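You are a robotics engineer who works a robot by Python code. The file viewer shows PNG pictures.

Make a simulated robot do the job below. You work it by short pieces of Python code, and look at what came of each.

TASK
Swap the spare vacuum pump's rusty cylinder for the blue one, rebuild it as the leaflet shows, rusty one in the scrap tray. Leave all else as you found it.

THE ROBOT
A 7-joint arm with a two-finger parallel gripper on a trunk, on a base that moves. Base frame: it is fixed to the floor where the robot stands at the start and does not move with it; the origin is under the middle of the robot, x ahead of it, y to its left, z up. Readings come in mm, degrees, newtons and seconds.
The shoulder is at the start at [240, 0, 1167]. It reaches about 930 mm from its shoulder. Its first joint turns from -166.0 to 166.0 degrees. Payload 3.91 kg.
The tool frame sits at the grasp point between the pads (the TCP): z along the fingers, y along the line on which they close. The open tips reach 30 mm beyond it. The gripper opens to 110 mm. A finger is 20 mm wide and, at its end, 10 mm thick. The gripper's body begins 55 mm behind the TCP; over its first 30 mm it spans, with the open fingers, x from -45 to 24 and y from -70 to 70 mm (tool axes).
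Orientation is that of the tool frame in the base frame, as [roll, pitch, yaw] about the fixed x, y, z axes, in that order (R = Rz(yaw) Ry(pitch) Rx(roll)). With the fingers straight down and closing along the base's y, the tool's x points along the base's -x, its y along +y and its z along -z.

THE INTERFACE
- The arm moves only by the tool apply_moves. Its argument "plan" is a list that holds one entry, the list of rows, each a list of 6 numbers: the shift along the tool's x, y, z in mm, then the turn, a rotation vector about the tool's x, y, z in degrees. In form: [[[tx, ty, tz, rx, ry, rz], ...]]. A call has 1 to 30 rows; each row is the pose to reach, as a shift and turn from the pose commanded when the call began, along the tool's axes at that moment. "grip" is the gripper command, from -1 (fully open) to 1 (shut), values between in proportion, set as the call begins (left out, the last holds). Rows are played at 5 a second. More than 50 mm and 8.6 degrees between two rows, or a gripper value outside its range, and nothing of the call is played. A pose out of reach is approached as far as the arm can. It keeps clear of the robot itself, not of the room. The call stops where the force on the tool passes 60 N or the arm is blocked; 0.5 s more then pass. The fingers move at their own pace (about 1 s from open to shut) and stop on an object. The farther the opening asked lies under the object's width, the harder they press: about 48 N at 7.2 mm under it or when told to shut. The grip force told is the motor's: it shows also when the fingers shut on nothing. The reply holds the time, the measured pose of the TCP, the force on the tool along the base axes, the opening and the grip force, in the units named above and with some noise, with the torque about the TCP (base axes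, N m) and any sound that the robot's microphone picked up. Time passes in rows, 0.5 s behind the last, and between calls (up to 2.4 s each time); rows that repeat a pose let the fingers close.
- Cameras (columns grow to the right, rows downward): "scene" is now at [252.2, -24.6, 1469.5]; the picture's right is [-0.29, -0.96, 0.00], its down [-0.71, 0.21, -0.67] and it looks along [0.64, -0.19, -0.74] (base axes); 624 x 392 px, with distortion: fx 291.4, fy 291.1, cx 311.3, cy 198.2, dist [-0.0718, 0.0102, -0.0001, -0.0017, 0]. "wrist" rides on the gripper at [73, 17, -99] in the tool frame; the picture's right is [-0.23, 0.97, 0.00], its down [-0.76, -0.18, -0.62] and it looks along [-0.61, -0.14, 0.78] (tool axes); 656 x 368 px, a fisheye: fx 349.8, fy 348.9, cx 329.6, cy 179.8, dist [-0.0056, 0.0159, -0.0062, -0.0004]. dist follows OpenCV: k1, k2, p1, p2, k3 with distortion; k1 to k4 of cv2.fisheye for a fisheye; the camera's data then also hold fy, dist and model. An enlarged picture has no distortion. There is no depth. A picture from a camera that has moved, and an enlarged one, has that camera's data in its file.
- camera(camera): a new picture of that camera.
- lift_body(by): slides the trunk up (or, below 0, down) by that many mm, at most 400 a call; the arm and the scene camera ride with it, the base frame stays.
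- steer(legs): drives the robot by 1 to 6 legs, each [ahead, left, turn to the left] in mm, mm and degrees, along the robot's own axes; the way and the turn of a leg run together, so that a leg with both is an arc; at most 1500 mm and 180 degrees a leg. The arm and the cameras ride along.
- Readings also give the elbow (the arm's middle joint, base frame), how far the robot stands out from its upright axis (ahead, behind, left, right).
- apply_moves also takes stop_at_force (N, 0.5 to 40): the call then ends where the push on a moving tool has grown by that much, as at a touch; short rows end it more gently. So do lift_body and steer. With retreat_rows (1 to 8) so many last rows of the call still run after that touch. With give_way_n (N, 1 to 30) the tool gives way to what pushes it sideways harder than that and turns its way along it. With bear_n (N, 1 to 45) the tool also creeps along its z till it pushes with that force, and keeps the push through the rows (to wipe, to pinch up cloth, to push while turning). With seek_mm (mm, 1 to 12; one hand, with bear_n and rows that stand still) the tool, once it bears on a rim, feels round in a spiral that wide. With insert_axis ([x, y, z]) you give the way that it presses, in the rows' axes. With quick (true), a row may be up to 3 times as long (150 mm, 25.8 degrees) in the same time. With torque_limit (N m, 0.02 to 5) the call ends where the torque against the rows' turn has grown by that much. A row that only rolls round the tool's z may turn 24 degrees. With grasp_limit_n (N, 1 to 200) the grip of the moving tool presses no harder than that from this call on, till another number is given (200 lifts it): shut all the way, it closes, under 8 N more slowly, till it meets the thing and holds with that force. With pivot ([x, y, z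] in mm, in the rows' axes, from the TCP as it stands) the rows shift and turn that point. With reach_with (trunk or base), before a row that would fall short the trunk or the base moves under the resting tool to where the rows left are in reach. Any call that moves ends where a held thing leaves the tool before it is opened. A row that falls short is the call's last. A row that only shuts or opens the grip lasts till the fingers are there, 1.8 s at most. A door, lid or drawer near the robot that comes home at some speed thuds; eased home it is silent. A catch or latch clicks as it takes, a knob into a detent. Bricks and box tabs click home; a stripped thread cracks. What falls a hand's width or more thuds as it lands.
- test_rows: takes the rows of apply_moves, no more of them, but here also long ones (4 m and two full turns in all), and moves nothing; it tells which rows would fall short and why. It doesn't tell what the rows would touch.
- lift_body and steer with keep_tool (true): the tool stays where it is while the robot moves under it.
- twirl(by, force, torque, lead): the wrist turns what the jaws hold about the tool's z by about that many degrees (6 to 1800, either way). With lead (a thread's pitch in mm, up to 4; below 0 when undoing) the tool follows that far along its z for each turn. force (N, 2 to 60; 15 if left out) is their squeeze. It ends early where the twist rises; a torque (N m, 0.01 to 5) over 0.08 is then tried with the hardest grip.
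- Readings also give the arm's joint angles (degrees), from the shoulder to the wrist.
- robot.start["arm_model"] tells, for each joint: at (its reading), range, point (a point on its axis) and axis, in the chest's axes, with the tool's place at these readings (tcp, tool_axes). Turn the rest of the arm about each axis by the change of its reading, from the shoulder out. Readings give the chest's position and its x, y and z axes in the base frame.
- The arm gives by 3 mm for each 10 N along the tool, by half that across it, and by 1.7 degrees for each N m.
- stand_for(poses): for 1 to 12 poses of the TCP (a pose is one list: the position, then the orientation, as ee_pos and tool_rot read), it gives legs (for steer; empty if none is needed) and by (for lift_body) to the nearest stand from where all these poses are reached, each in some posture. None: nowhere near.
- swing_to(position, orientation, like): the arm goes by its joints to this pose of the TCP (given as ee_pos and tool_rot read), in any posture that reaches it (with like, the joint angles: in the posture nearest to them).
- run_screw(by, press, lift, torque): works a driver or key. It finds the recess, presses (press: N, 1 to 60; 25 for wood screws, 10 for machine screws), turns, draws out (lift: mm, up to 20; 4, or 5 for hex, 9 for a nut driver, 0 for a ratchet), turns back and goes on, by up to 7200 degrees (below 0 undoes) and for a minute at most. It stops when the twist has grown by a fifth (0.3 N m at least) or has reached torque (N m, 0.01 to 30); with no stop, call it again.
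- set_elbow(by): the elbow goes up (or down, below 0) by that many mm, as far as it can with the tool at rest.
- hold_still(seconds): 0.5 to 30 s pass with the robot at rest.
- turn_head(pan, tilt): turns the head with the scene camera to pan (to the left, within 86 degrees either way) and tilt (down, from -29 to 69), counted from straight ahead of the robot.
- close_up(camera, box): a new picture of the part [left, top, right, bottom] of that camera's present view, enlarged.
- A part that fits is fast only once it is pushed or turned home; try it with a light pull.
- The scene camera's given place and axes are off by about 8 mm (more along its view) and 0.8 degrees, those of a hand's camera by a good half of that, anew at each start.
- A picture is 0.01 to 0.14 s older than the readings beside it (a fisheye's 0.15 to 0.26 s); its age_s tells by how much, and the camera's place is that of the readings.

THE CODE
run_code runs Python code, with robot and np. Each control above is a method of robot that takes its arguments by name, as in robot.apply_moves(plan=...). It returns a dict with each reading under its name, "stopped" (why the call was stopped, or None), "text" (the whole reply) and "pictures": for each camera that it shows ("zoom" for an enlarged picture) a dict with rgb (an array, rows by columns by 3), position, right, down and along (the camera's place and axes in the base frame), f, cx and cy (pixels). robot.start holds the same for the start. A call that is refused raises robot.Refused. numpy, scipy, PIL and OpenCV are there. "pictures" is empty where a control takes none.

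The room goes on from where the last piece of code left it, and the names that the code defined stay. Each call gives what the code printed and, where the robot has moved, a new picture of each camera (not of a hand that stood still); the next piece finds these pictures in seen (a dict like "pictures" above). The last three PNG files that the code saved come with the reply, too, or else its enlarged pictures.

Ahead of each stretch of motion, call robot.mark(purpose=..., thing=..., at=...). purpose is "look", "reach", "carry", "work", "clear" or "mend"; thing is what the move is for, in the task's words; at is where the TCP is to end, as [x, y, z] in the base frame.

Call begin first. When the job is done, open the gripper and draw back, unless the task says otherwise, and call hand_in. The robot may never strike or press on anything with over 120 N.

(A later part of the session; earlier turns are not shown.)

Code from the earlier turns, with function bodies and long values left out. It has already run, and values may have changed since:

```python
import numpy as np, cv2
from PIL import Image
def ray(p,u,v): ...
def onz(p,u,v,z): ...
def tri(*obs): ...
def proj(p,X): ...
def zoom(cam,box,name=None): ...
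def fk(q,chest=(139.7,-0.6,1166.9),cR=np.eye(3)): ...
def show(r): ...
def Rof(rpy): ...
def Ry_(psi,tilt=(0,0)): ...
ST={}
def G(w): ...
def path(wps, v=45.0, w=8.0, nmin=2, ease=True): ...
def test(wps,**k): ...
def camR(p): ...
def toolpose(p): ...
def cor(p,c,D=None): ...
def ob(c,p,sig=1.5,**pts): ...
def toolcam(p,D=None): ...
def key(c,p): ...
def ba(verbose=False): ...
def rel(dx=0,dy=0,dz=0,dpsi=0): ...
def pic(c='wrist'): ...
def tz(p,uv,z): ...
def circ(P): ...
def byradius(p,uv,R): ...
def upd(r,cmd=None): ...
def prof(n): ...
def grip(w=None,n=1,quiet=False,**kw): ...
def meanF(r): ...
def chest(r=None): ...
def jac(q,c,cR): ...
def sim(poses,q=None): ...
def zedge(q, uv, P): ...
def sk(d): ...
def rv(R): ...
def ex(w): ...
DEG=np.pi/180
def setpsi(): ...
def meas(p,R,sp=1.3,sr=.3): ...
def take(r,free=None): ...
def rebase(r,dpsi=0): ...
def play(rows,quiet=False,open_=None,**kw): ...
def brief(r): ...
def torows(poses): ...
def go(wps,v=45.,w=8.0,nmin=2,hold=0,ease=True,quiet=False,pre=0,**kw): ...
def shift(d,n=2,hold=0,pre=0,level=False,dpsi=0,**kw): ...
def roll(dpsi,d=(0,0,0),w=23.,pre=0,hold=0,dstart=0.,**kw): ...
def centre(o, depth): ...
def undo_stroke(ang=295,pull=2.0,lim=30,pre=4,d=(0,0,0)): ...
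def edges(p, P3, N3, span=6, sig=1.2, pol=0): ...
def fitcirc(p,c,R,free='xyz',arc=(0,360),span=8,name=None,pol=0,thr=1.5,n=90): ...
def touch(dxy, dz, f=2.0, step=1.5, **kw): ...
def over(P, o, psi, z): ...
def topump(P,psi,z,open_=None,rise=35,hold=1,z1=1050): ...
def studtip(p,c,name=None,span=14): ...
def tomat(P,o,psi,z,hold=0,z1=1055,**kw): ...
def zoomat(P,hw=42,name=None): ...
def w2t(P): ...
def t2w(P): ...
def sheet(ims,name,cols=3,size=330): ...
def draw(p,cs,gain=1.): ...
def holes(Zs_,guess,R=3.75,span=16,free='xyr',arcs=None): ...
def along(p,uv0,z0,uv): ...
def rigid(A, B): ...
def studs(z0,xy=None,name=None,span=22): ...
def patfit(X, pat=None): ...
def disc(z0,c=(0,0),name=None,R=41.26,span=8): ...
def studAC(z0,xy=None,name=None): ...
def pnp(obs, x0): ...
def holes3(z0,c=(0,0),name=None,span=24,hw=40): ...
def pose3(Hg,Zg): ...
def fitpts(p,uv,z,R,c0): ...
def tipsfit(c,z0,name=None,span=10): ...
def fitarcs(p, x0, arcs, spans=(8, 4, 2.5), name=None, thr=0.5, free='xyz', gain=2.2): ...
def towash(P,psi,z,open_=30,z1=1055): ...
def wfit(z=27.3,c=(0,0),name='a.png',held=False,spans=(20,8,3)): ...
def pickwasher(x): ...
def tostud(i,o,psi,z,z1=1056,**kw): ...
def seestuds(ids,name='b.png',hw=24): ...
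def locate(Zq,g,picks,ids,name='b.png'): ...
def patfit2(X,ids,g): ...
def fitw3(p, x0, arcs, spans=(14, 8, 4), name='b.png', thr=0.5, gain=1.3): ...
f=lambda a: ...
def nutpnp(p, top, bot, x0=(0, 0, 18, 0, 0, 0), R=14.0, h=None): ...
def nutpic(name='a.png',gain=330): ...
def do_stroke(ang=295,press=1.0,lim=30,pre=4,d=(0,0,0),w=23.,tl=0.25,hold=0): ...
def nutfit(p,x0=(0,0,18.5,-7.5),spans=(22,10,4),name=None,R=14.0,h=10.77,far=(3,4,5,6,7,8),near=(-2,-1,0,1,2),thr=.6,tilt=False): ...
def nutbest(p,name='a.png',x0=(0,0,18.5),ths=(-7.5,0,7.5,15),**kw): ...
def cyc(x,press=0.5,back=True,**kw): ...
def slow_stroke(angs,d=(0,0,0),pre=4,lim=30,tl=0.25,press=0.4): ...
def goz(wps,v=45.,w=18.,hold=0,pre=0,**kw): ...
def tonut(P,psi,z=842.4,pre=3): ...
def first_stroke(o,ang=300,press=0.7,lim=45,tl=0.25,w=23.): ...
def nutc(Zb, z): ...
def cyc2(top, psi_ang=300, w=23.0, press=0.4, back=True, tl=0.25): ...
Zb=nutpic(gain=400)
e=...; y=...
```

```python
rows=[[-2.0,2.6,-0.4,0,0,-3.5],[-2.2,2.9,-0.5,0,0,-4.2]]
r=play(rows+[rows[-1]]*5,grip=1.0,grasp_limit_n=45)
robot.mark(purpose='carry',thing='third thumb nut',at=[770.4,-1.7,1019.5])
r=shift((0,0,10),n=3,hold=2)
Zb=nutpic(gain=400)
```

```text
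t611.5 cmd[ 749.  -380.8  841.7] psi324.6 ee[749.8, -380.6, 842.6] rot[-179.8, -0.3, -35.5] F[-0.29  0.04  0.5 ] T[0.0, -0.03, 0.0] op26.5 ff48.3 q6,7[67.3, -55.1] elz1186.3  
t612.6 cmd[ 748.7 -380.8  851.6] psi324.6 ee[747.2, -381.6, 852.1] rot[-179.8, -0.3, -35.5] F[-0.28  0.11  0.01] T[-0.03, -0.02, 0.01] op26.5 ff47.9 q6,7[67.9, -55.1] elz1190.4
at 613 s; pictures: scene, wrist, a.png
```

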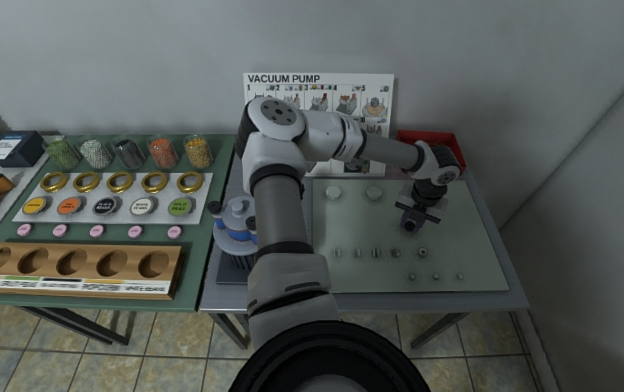

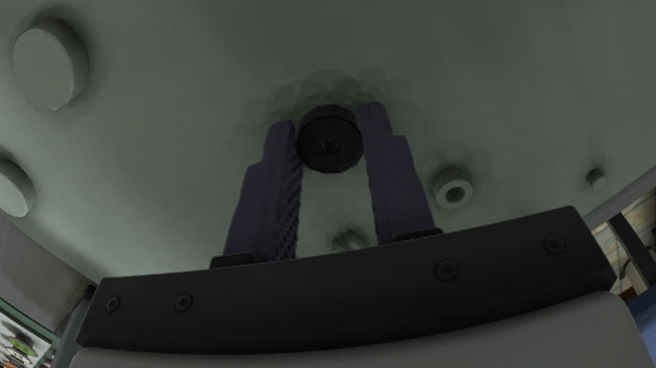

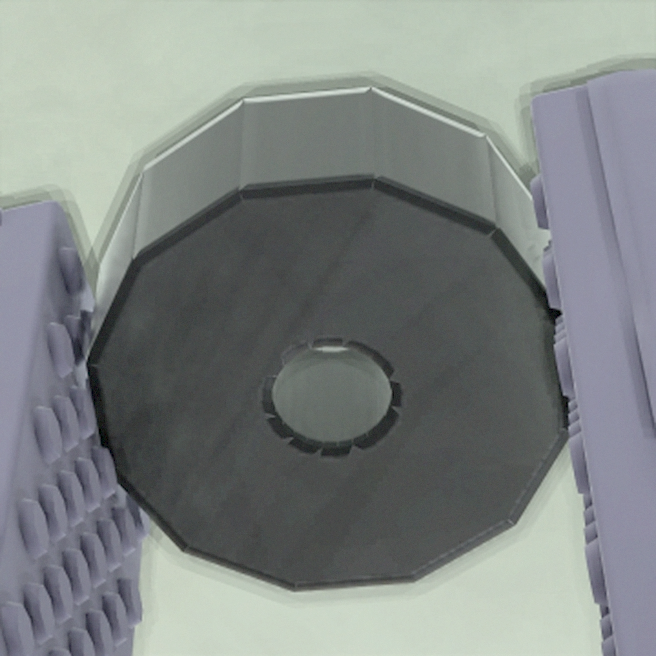

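```python
y,e=nutpnp(Zb,[(-1,134,260),(0,241,186),(1,376,176),(2,498,226),(5,517,523),(6,415,582),(7,295,590),(8,184,551),(10,88,363)],[(-1,141,170),(0,244,99),(1,371,87),(2,486,135)],x0=(0,0,18,0,0,-7));print(y,e)
M=ex(np.array([y[3],y[4],0])*DEG);oN=y[:3]+M@[0,0,15.5];print('bottom',oN)
zH=994.3+3.5+oN[2];print(zH)
r=tostud(2,oN,468,zH,z1=1062,w=8.3)
g,Zq=seestuds([0,1,2]);print(g)
Zn=zoom('wrist',[255,70,425,240]);Image.fromarray(np.clip(Zn['rgb']*1.8,0,255).astype(np.uint8)).save('a.png')
```

```text
[-0.29  0.12 18.84  0.7  -0.48 -7.68 10.55] 1.0047840145219968
bottom [-0.42 -0.07 34.34]
1032.1358966311225
t617.3 cmd[ 770.3   -1.2 1032.6] psi468.0 ee[769.6, -2.2, 1034.1] rot[-179.9, -0.3, 108.4] F[ 0.25 -0.2  -0.46] T[-0.04, -0.03, -0.01] op26.5 ff48.4 q6,7[83.6, -155.4] elz1272.7  
[[ 31.5  -69.08  38.3 ]
 [ 92.2    1.14  38.32]
 [ -0.48   0.05  38.29]]
at 617 s; pictures: scene, wrist, b.png, a.png
```

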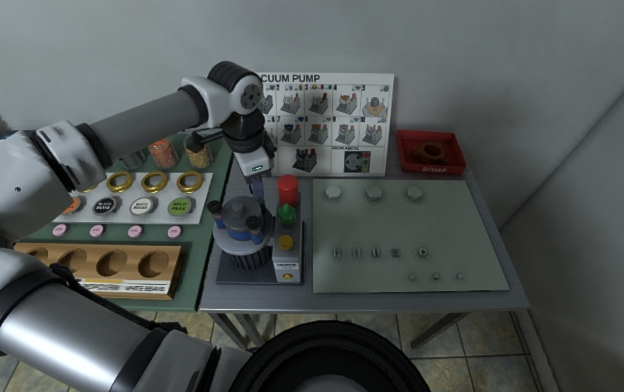

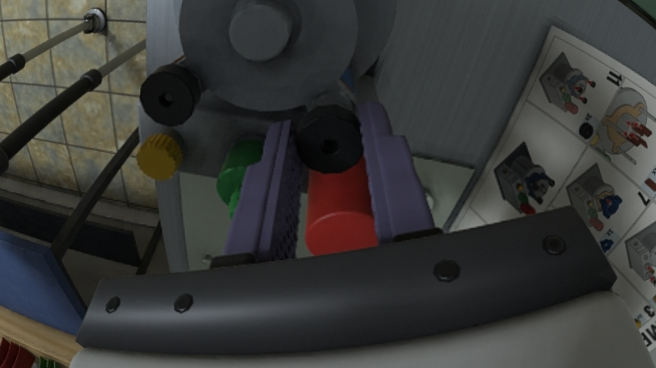

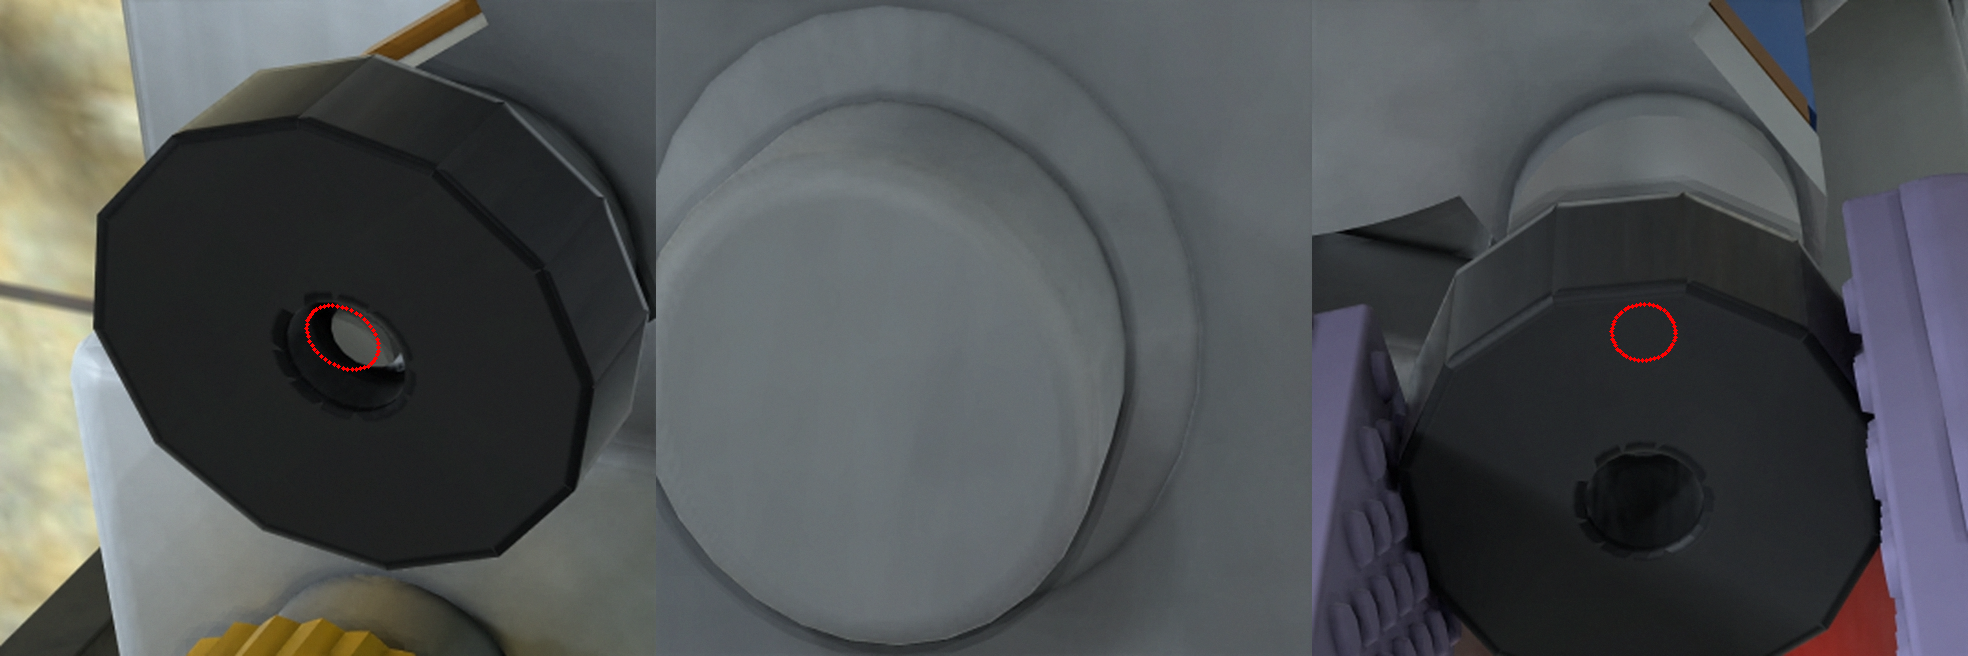

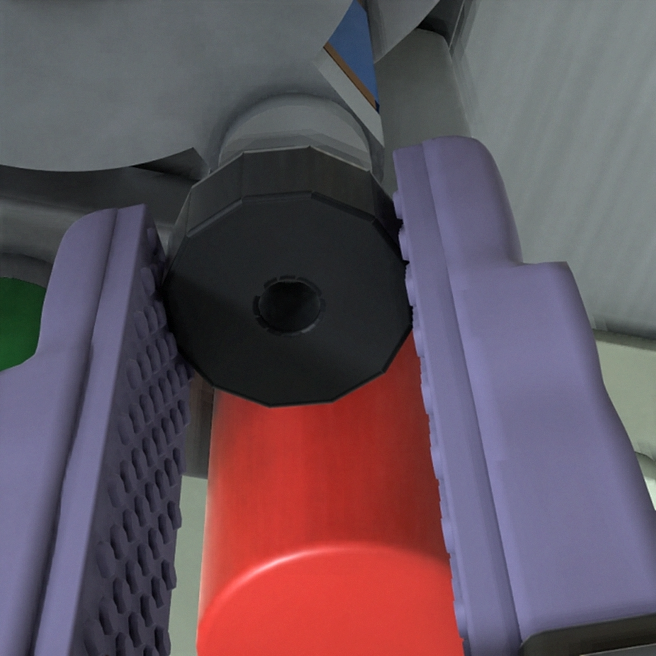

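```python
ptsC=[(199,205),(210,172),(248,125),(298,100),(343,94),(398,104),(448,135),(478,180)]
for z in (37.5,38.5,39.5,40.5):
    a=tz(Zq[0],[(345,356)],z-3.0)[0]-g[0];a2=tz(Zq[0],[(368,334)],z)[0]-g[0]
    w0=fitpts(Zq[2],ptsC,z+16.35,10,g[2])
    w=fitarcs(Zq[2],(w0[0],w0[1],z+12.45),[(0,10,-50,70),(3.9,10,-55,70)],spans=(4,3,2.5),free='xy',thr=.15,name='a.png')
    print(z,'from A',(g[2]+a)[:2],(g[2]+a2)[:2],'washer C',w0[:2],w)
```

```text
37.5 from A [-0.34  1.99] [-0.38  2.13] washer C [-1.73  0.6 ] (array([-1.69,  0.69, 49.95]), 0.049, 52)
38.5 from A [-0.67  1.36] [-0.69  1.51] washer C [-2.14  0.5 ] (array([-2.09,  0.62, 50.95]), 0.041, 57)
39.5 from A [-0.99  0.73] [-1.   0.9] washer C [-2.56  0.4 ] (array([-2.32,  0.47, 51.95]), 0.026, 55)
40.5 from A [-1.31  0.09] [-1.32  0.28] washer C [-2.98  0.31] (array([-2.76,  0.38, 52.95]), 0.023, 54)
at 617 s; pictures: a.png
```

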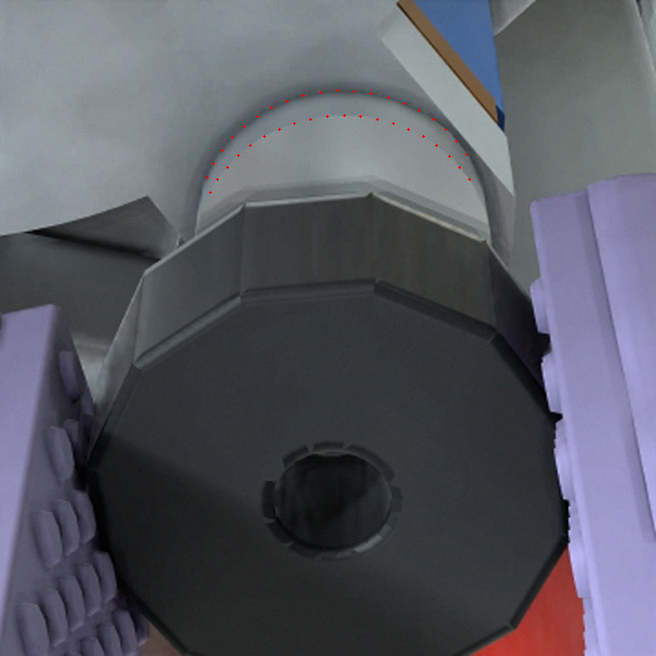

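```python
rows=[[-0.85,0.4,z,0,0,0] for z in (0.9,2,3.1,4.2,5.3,6.5,8.5,10.5,12,13.3)]
r=play(rows,stop_at_force=4.5)
Zb=nutpic();g,Zq=seestuds([0,2]);print(g)
```

```text
t619.2 cmd[ 770.8   -1.9 1028.3] psi468.1 ee[770.6, -2.3, 1028.9] rot[-179.8, -0.2, 108.4] F[-0.9  0.7 -0.2] T[0.03, 0.07, -0.02] op26.5 ff47.8 q6,7[83.2, -155.5] elz1269.1 | STOP: stopped in row 7: the force on the tool changed by as much as was asked; the commanded pos 
[[ 32.31 -69.37  34.02]
 [ 92.99   0.87  34.04]
 [  0.31  -0.25  34.  ]]
at 619 s; pictures: scene, wrist, a.png, b.png
```

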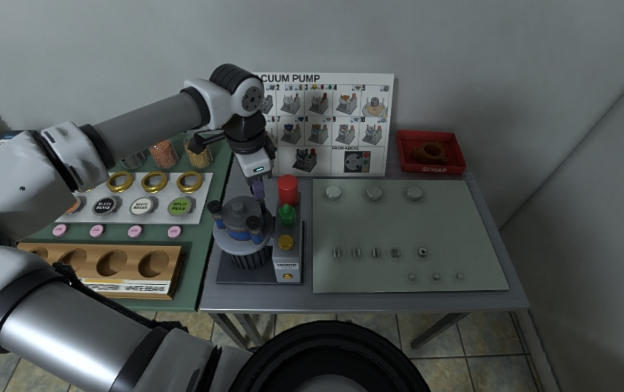

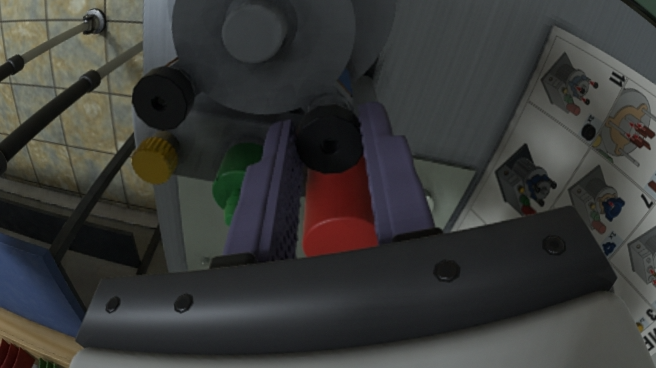

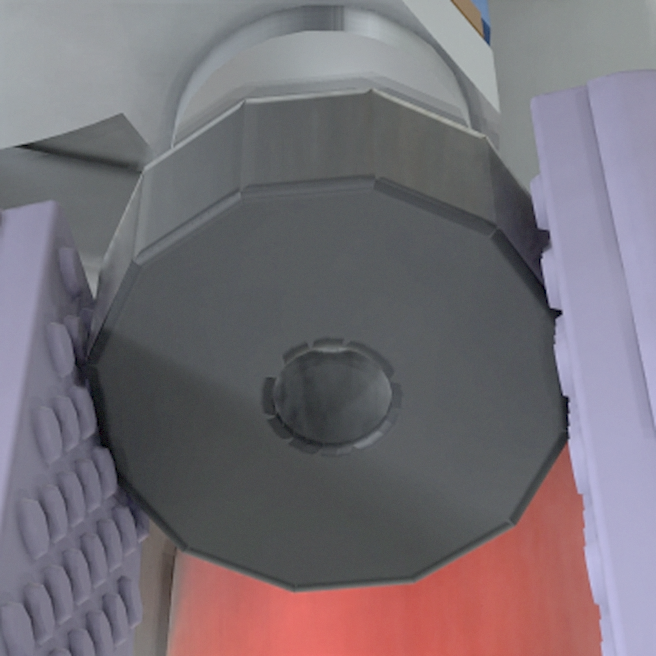

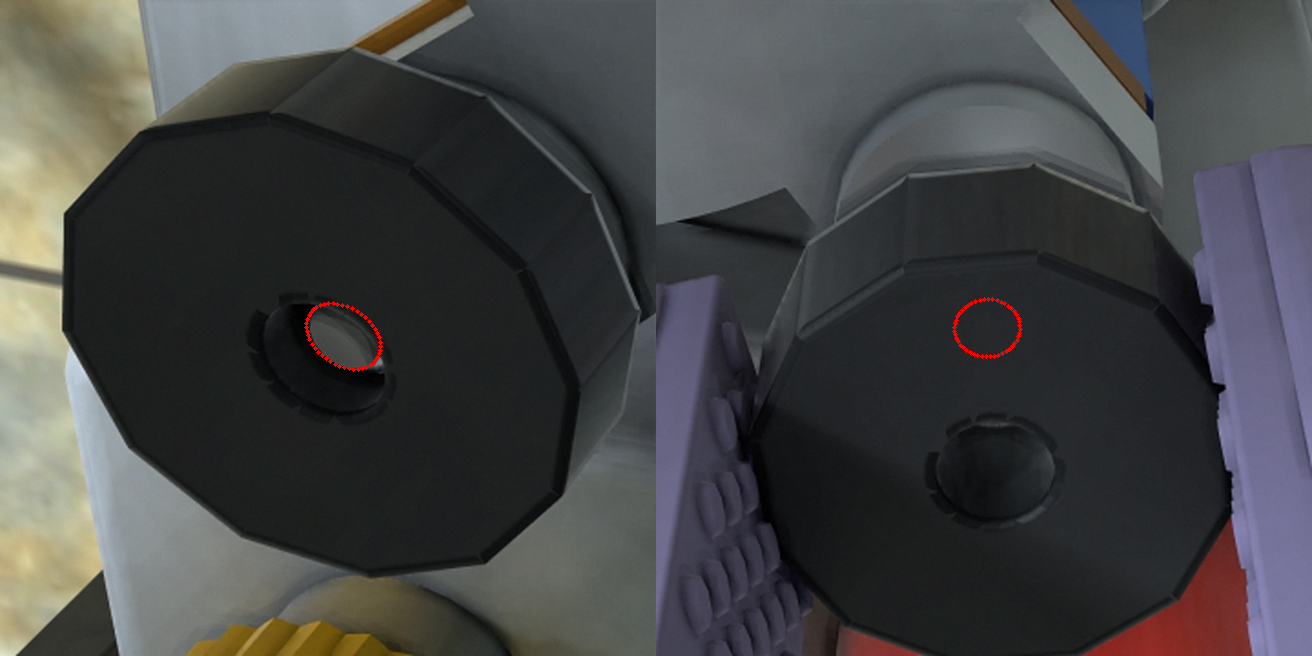

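```python
for z in (33,34,35):
    a=tz(Zq[0],[(322,358)],z-3.0)[0]-g[0]
    w0=fitpts(Zb,[(175,130),(192,88),(235,50),(290,33),(330,31),(385,41),(435,67),(468,118)],z+12.45,10,g[2])
    w=fitarcs(Zb,(w0[0],w0[1],z+12.45),[(0,10,-70,80)],spans=(4,3,2.5),free='xy',thr=.15,name='a.png')
    print(z,'from A',(g[2]+a)[:2],'washer C',w0[:2],w)
print(fitarcs(Zb,w[0],[(0,10,-70,80)],spans=(3,2.5),free='xyz',thr=.15))
```

```text
33 from A [0.68 0.51] washer C [-0.2  -0.42] (array([-0.36, -0.52, 45.45]), 0.032, 40)
34 from A [ 0.36 -0.16] washer C [-0.63 -0.53] (array([-0.81, -0.61, 46.45]), 0.025, 41)
35 from A [ 0.03 -0.82] washer C [-1.07 -0.63] (array([-1.26, -0.69, 47.45]), 0.027, 40)
(array([-1.53, -0.76, 48.06]), 0.027, 41)
at 619 s; pictures: a.png
```

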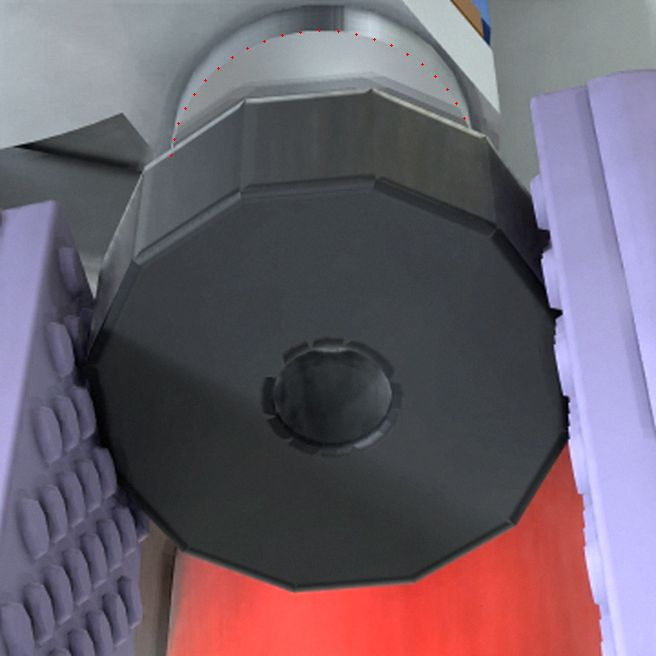

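```python
rows=[[-0.1,-0.45,z,0,0,0] for z in (0,1,2,3,4.5,6,7.5,8.7)]
r=play(rows,stop_at_force=8.)
Zb=nutpic();g,Zq=seestuds([0,2]);print(g)
```

```text
t621.0 cmd[ 770.3   -2.  1020.3] psi468.1 ee[769.8, -2.1, 1022.2] rot[-179.8, -0.2, 108.4] F[-0.9  1.9  0.3] T[0.05, 0.0, 0.03] op26.5 ff48.0 q6,7[82.6, -155.7] elz1266.3  
[[ 32.3  -68.88  26.06]
 [ 92.95   1.38  26.08]
 [  0.27   0.22  26.03]]
at 621 s; pictures: scene, wrist, a.png, b.png
```

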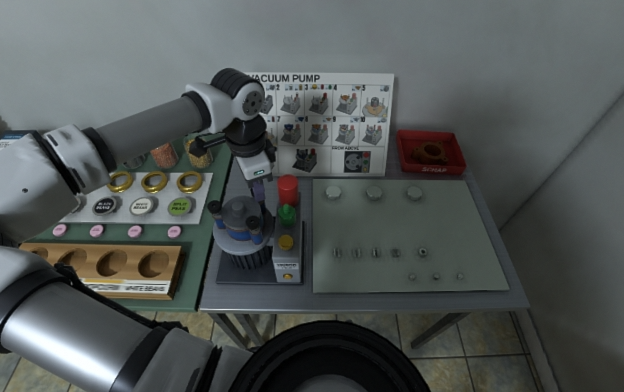

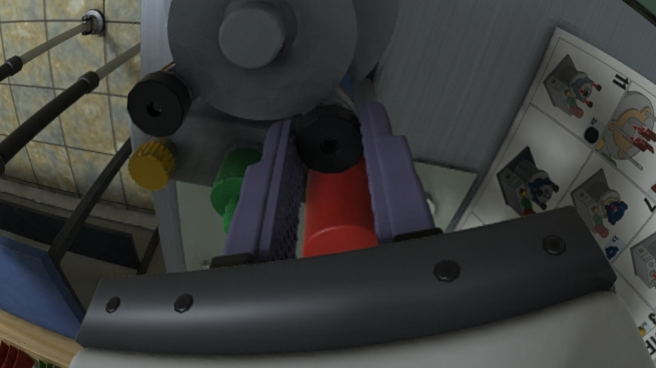

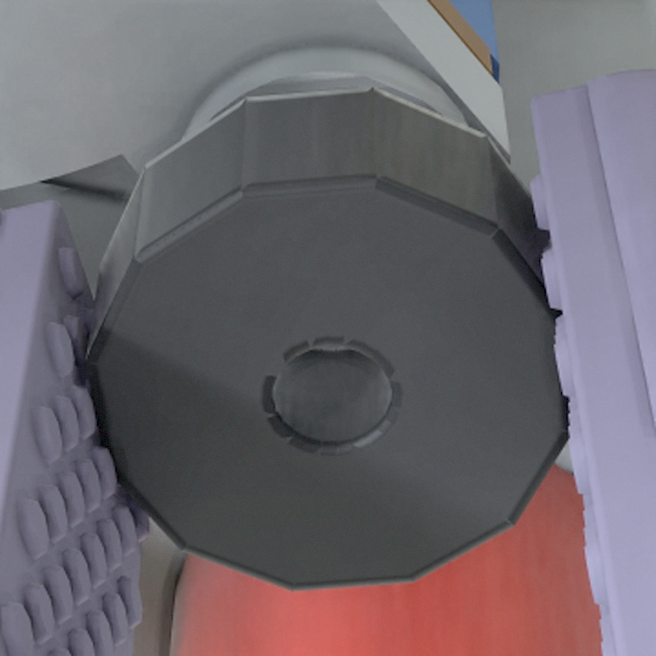

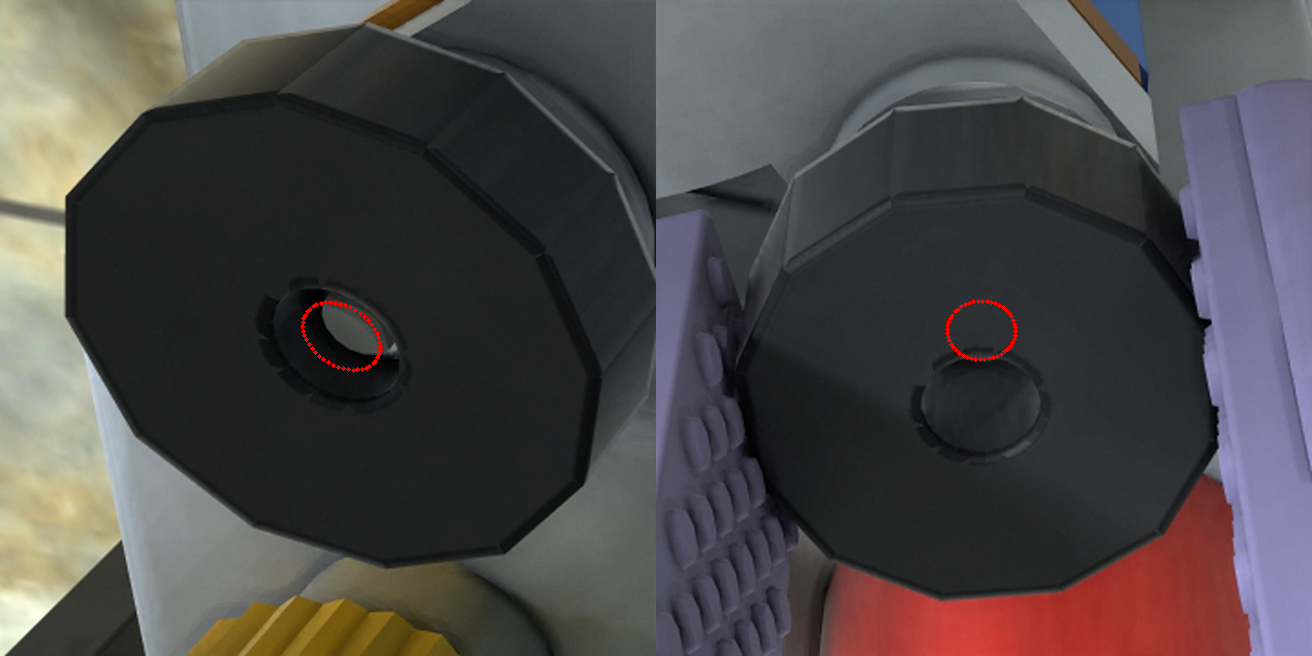

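```python
def first_stroke(o,ang=300,press=0.7,tl=0.25,w=23.,d0=(0,0,0)):
    n=int(np.ceil(ang/w+2));t=prof(n);o=np.array([o[0],o[1],0.]);d0=np.array(d0,float);rows=[[*d0,0,0,0]] if d0.any() else []
    for a in t:
        d=d0+(o-ex(np.array([0,0,ang*a*DEG]))@o)*0.7+[0,0,press*min(1,4*a)+ang/360*a];rows.append([*d,0.,0.,ang*a])
    return play(rows,torque_limit=tl)
robot.mark(purpose='work',thing='third thumb nut',at=[770.3,-1.5,1015.5])
r=first_stroke((-0.3,0.1),d0=(0.35,0,1.7),press=0.8)
Zb0=nutpic('b.png')
if not r['stopped']:
    c=np.array([770.3,-1.5])-ST['cp'][:2]
    r=roll(300,pre=3,open_=36,hold=1,d=(*np.clip(c,-.8,.8),0.6));Zb=nutpic()
```

```text
t624.8 cmd[ 770.1   -1.9 1017. ] psi168.1 ee[769.9, -2.3, 1020.5] rot[-179.9, 0.3, 168.2] F[0.4 0.  6.2] T[0.02, 0.06, 0.05] op26.5 ff47.5 q6,7[98.2, 141.6] elz1170.8  
t629.8 cmd[ 770.3   -1.4 1017.5] psi468.1 ee[770.2, -1.0, 1017.0] rot[179.9, 0.1, 108.1] F[0.2 0.4 0.5] T[-0.02, 0.01, -0.03] op36.5 ff0.1 q6,7[80.0, -154.7] elz1273.3
at 630 s; pictures: scene, wrist, b.png, a.png
```

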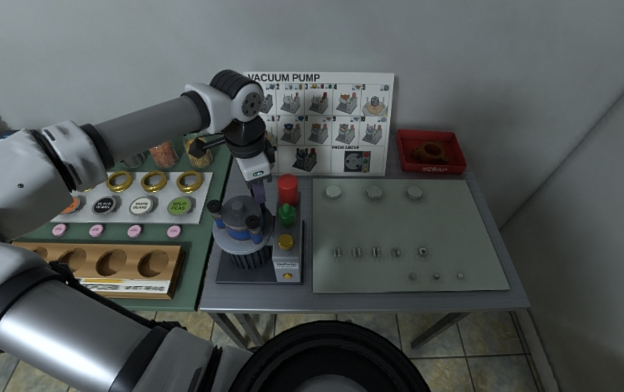

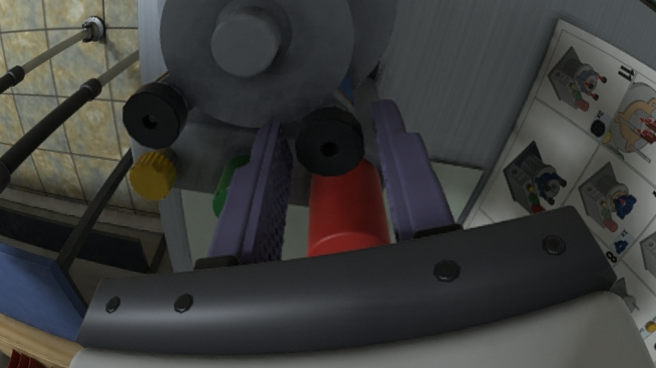

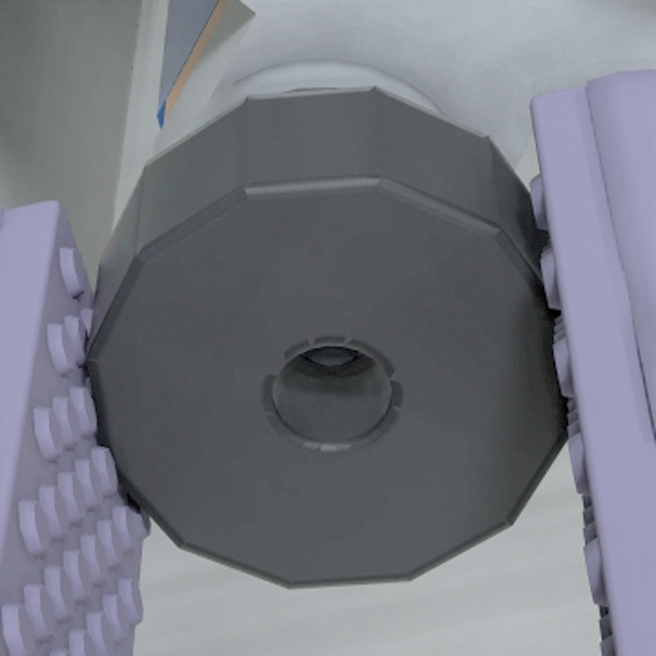

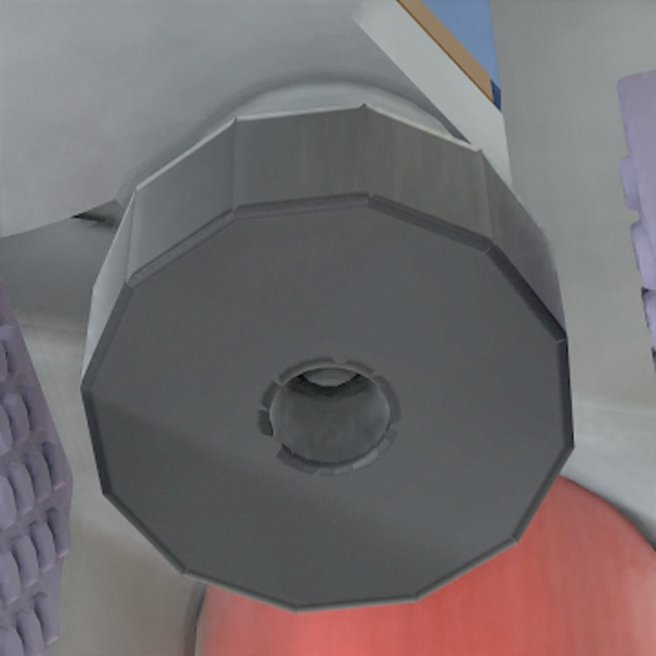

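```python
ims=[];top=1000.8
for k in range(3):
    r=cyc2(top,w=23. if k<2 else 20.);top-=.83
    Zb=nutpic();ims.append(np.array(Image.open('a.png')))
    if r['stopped']: break
sheet(ims,'a.png',cols=3,size=656)
```

```text
nut [-0.71 -0.19 17.26 -8.58] 40
t634.1 cmd[ 770.2   -1.7 1017.3] psi168.1 ee[769.9, -1.3, 1017.3] rot[-179.9, 0.1, 168.4] F[-0.3  0.7  2.2] T[0.03, 0.02, 0.01] op26.8 ff26.3 q6,7[98.2, 141.5] elz1170.4  
t638.7 cmd[ 770.3   -1.8 1017.9] psi468.1 ee[772.4, -1.8, 1019.6] rot[179.9, -0.1, 108.6] F[-0.8  0.3  0. ] T[0.02, 0.03, -0.02] op35.9 ff0.1 q6,7[80.9, -155.5] elz1273.0  
   nut [ 0.37 -0.97 18.52 -9.9 ] 42
t643.7 cmd[ 769.8   -1.8 1017.1] psi168.1 ee[771.3, -2.2, 1018.6] rot[180.0, 0.0, 168.0] F[ 3.9 -0.1 -0.4] T[0.0, 0.04, -0.01] op25.2 ff26.7 q6,7[98.2, 141.7] elz1167.1  
t648.3 cmd[ 769.8   -1.7 1017.7] psi468.1 ee[769.3, -1.9, 1019.1] rot[180.0, -0.3, 108.3] F[-0.5 -0.5  0.3] T[-0.02, -0.03, -0.01] op35.9 ff0.0 q6,7[81.4, -155.4] elz1268.4  
   nut [-0.53 -0.39 19.11 -9.56] 42
t653.5 cmd[ 769.7   -2.1 1016.3] psi168.1 ee[769.9, -1.5, 1017.8] rot[179.8, 0.1, 168.2] F[1.3 2.7 0. ] T[-0.05, -0.04, 0.02] op26.6 ff26.2 q6,7[98.0, 141.6] elz1169.8  
t658.1 cmd[ 769.7   -2.  1016.6] psi468.1 ee[770.8, -1.7, 1017.0] rot[-180.0, -0.2, 108.4] F[ 0.9 -0.8 -0.7] T[0.0, 0.0, 0.02] op35.7 ff0.1 q6,7[81.3, -155.5] elz1267.5
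at 658 s; pictures: scene, wrist, a.png
```

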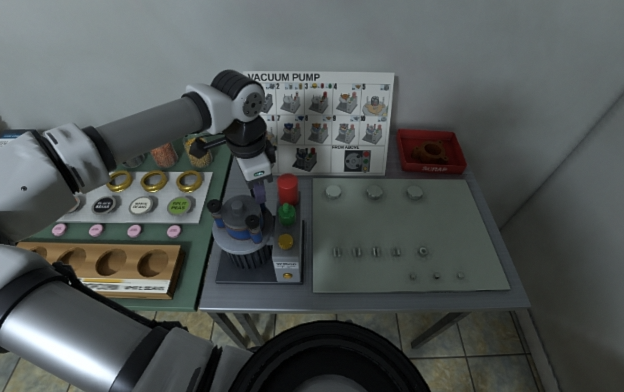

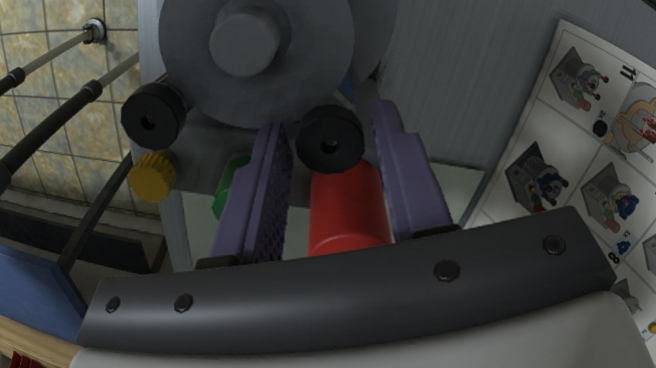

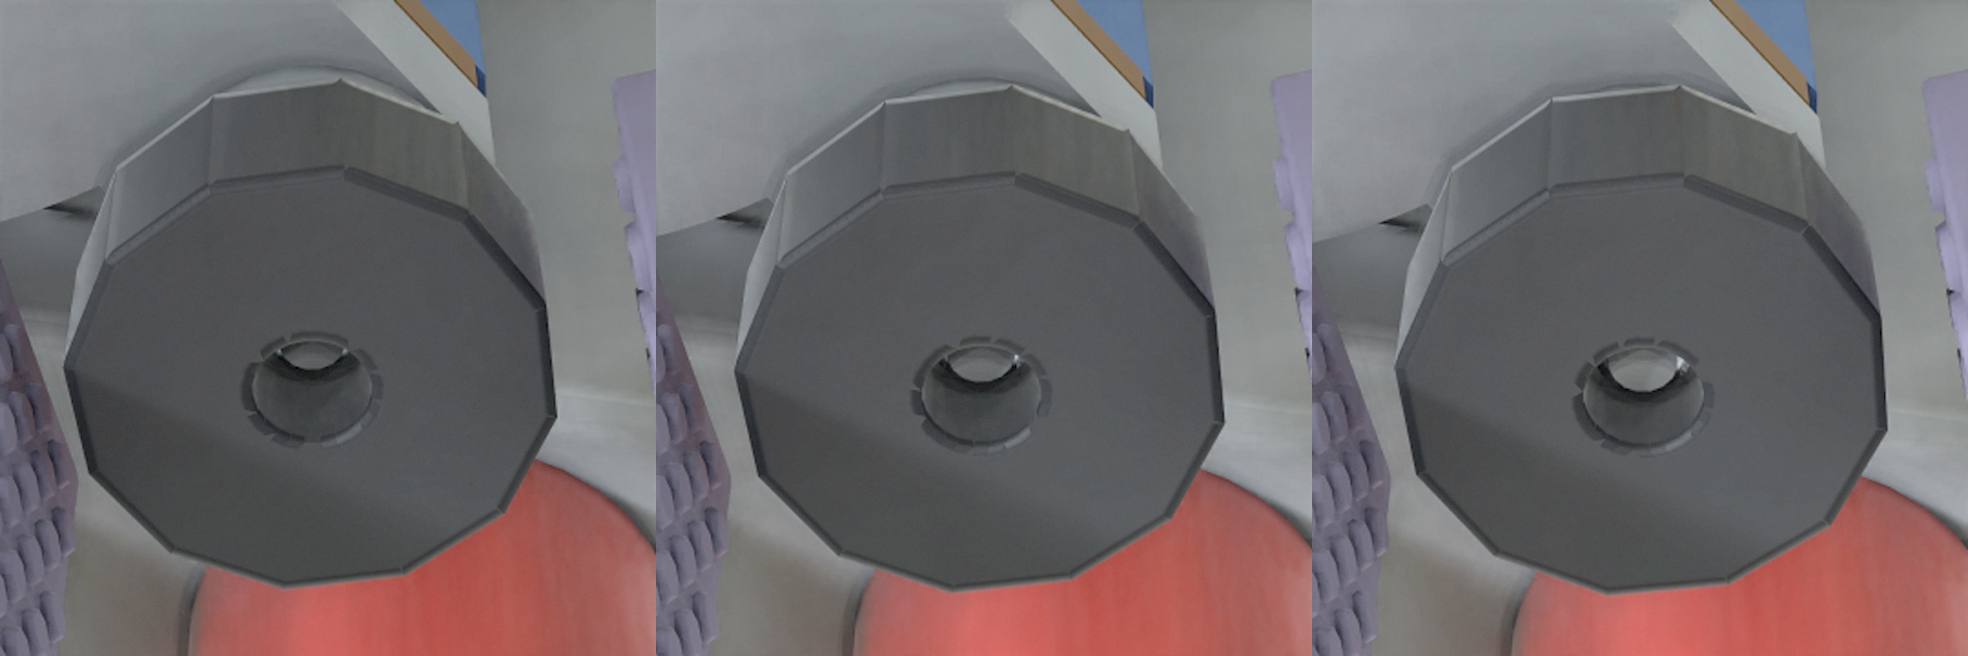

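```python
dep=ST['cp'][2]+0.6-998.2;x,sc=nutc(nutpic(),dep);print(x,sc)
d=np.clip([x[0]*.5,x[1]*.5,dep-18.8],-1,1)
angs=[8,16,22,22,22,22,22,20,18,16,14,12,10,9,8,7,7,6,6,6,6,6,6,6,6,6]
r=slow_stroke(angs,d=d,tl=0.42,press=0.3)
Zb=nutpic()
```

```text
[-0.79 -0.16 19.02 21.52] 41
t667.0 cmd[ 769.8   -2.4 1015.3] psi168.0 ee[769.4, -0.9, 1014.8] rot[179.7, -0.1, 168.0] F[0.7 1.9 0.1] T[0.0, 0.05, -0.2] op25.0 ff27.1 q6,7[98.2, 141.8] elz1165.5 | STOP: stopped in row 30: the torque grew by the amount asked; the commanded pose is now the meas 
  turned 300.09999163219356  z of: [30.0, -310.0]
trunk travel left (down, up): [-668.0, 14.0]
robot x, y, heading: [122.0, -28.5, -11.7]
stands out: [680.0, 340.0, 417.0, 340.0]
chest position: [258.0, -56.5, 1153.0]
chest axes: [[0.9791, -0.2033, 0.0], [0.2033, 0.9791, -0.0001], [0.0, 0.0001, 1.0]]
head pan, tilt: [4.1, 52.0]
stopped in row 30: the torque grew by the amount asked; the commanded pose is now the measured one
at 667 s; pictures: scene, wrist, a.png
```

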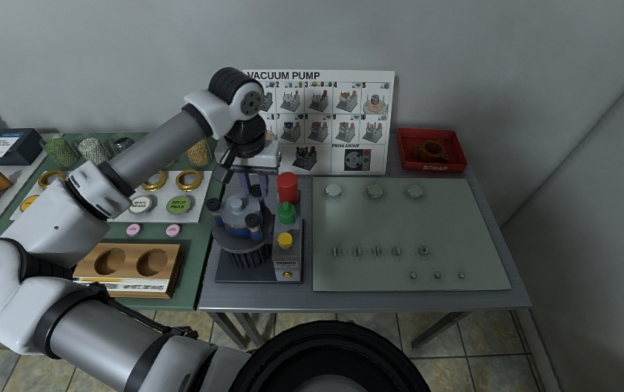

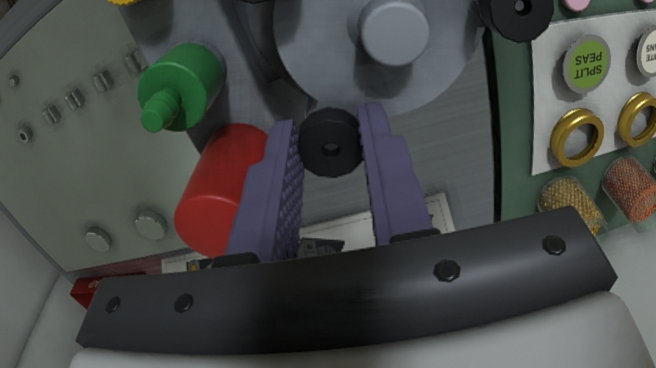

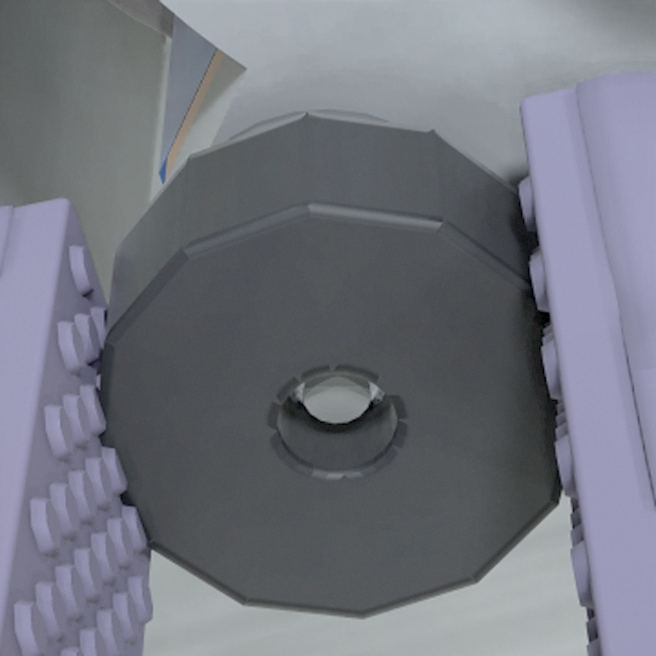

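```python
r=play([[0,0,0,0,0,2.5],[0,0,0,0,0,5],[0,0,0,0,0,5]])
Zb=nutpic()
```

```text
t667.6 cmd[ 769.8   -2.4 1015.3] psi163.0 ee[769.4, -0.8, 1014.8] rot[179.9, -0.1, 164.2] F[ 0.2 -0.6  0.1] T[0.03, -0.15, 0.42] op25.0 ff27.6 q6,7[98.3, 145.4] elz1168.9
at 668 s; pictures: scene, wrist, a.png
```

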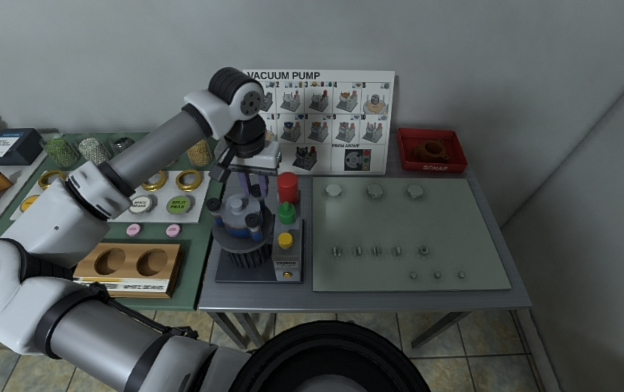

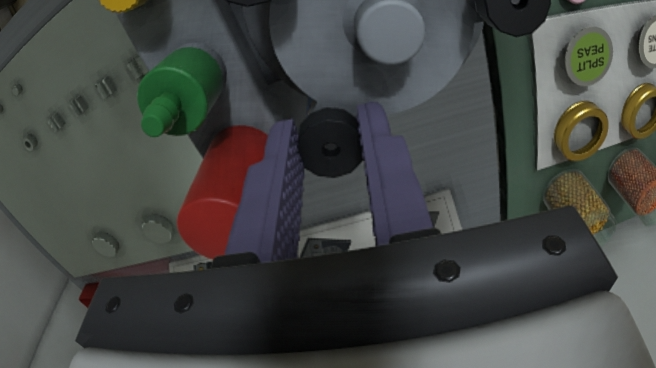

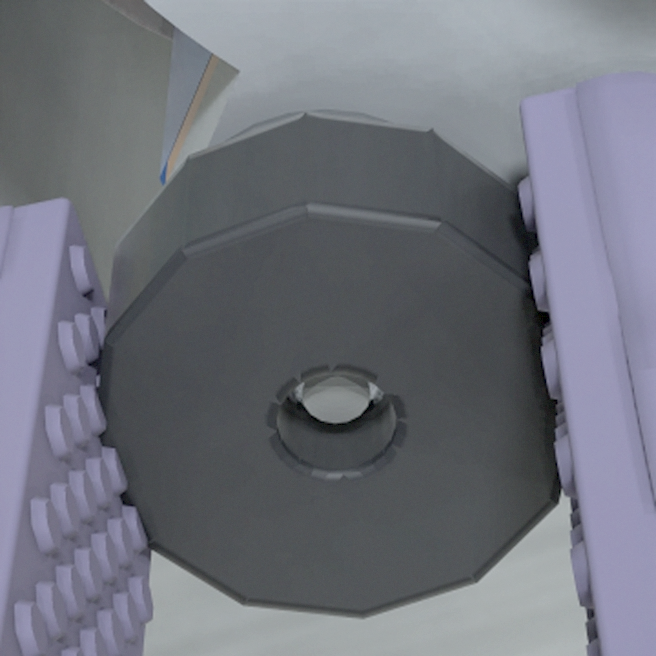

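```python
robot.mark(purpose='clear',thing='third thumb nut',at=[705,75,1160])
c=ST['cp'].copy();p0=ST['psi']
r=go([(c[0],c[1],c[2]+25,p0),(c[0]-3,c[1]+4,1075,p0+3)],pre=3,open_=40)
r=go([(745,30,1125,p0+17),(705,75,1160,p0+37)],grip=-1.0,grasp_limit_n=200,hold=1)
Zp=zoom('scene',[195,165,315,290],'a.png');Zt=zoom('scene',[385,115,480,180],'b.png')
```

```text
t669.9 cmd[ 766.8    1.8 1075.9] psi166.3 ee[768.0, 2.1, 1077.1] rot[179.8, -0.1, 166.5] F[-0.3 -0.6 -0.4] T[-0.03, 0.04, -0.05] op40.0 ff0.1 q6,7[99.2, 144.5] elz1216.4  
t671.6 cmd[ 704.8   74.9 1159.7] psi200.1 ee[704.0, 75.1, 1159.7] rot[179.9, 0.2, -159.9] F[ 0.4 -0.2  0.4] T[-0.01, -0.02, 0.0] op109.9 ff0.1 q6,7[100.4, 123.4] elz1285.4
at 672 s; pictures: scene, wrist, a.png, b.png
```

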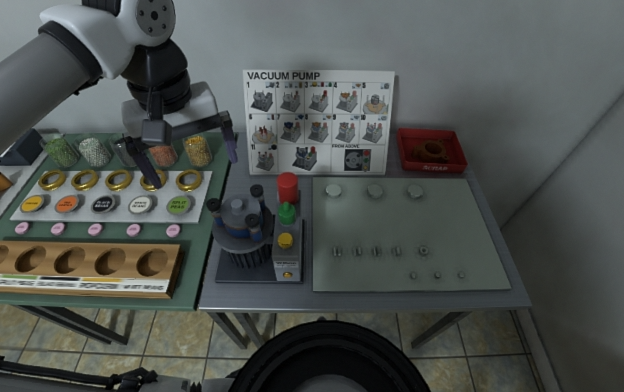

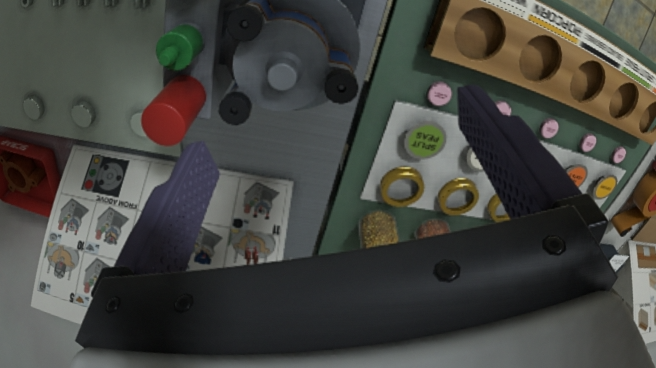

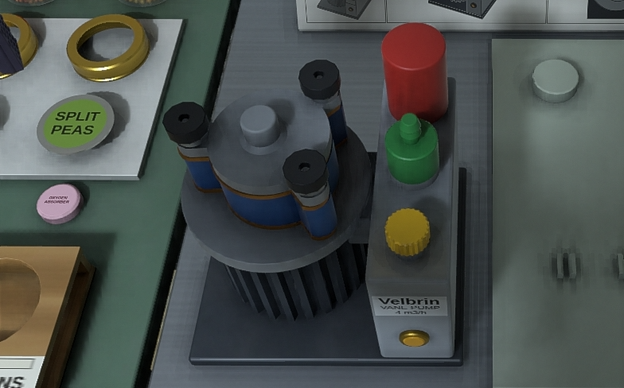

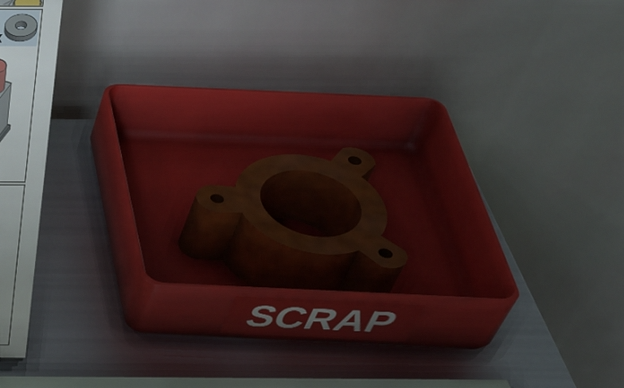

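```python
s0=robot.start['pictures']['scene']['rgb'];s1=pic('scene')['rgb']
Image.fromarray(np.vstack([cv2.resize(s0,None,fx=1.6,fy=1.6,interpolation=cv2.INTER_CUBIC),cv2.resize(s1,None,fx=1.6,fy=1.6,interpolation=cv2.INTER_CUBIC)])).save('c.png')
Zp=zoom('scene',[200,180,290,250]);Image.fromarray(np.clip(Zp['rgb']*1.6,0,255).astype(np.uint8)).save('a.png')
Zm=zoom('scene',[305,170,520,300]);Image.fromarray(np.clip(Zm['rgb']*1.4,0,255).astype(np.uint8)).save('b.png')
```

```text
at 672 s; pictures: c.png, a.png, b.png
```

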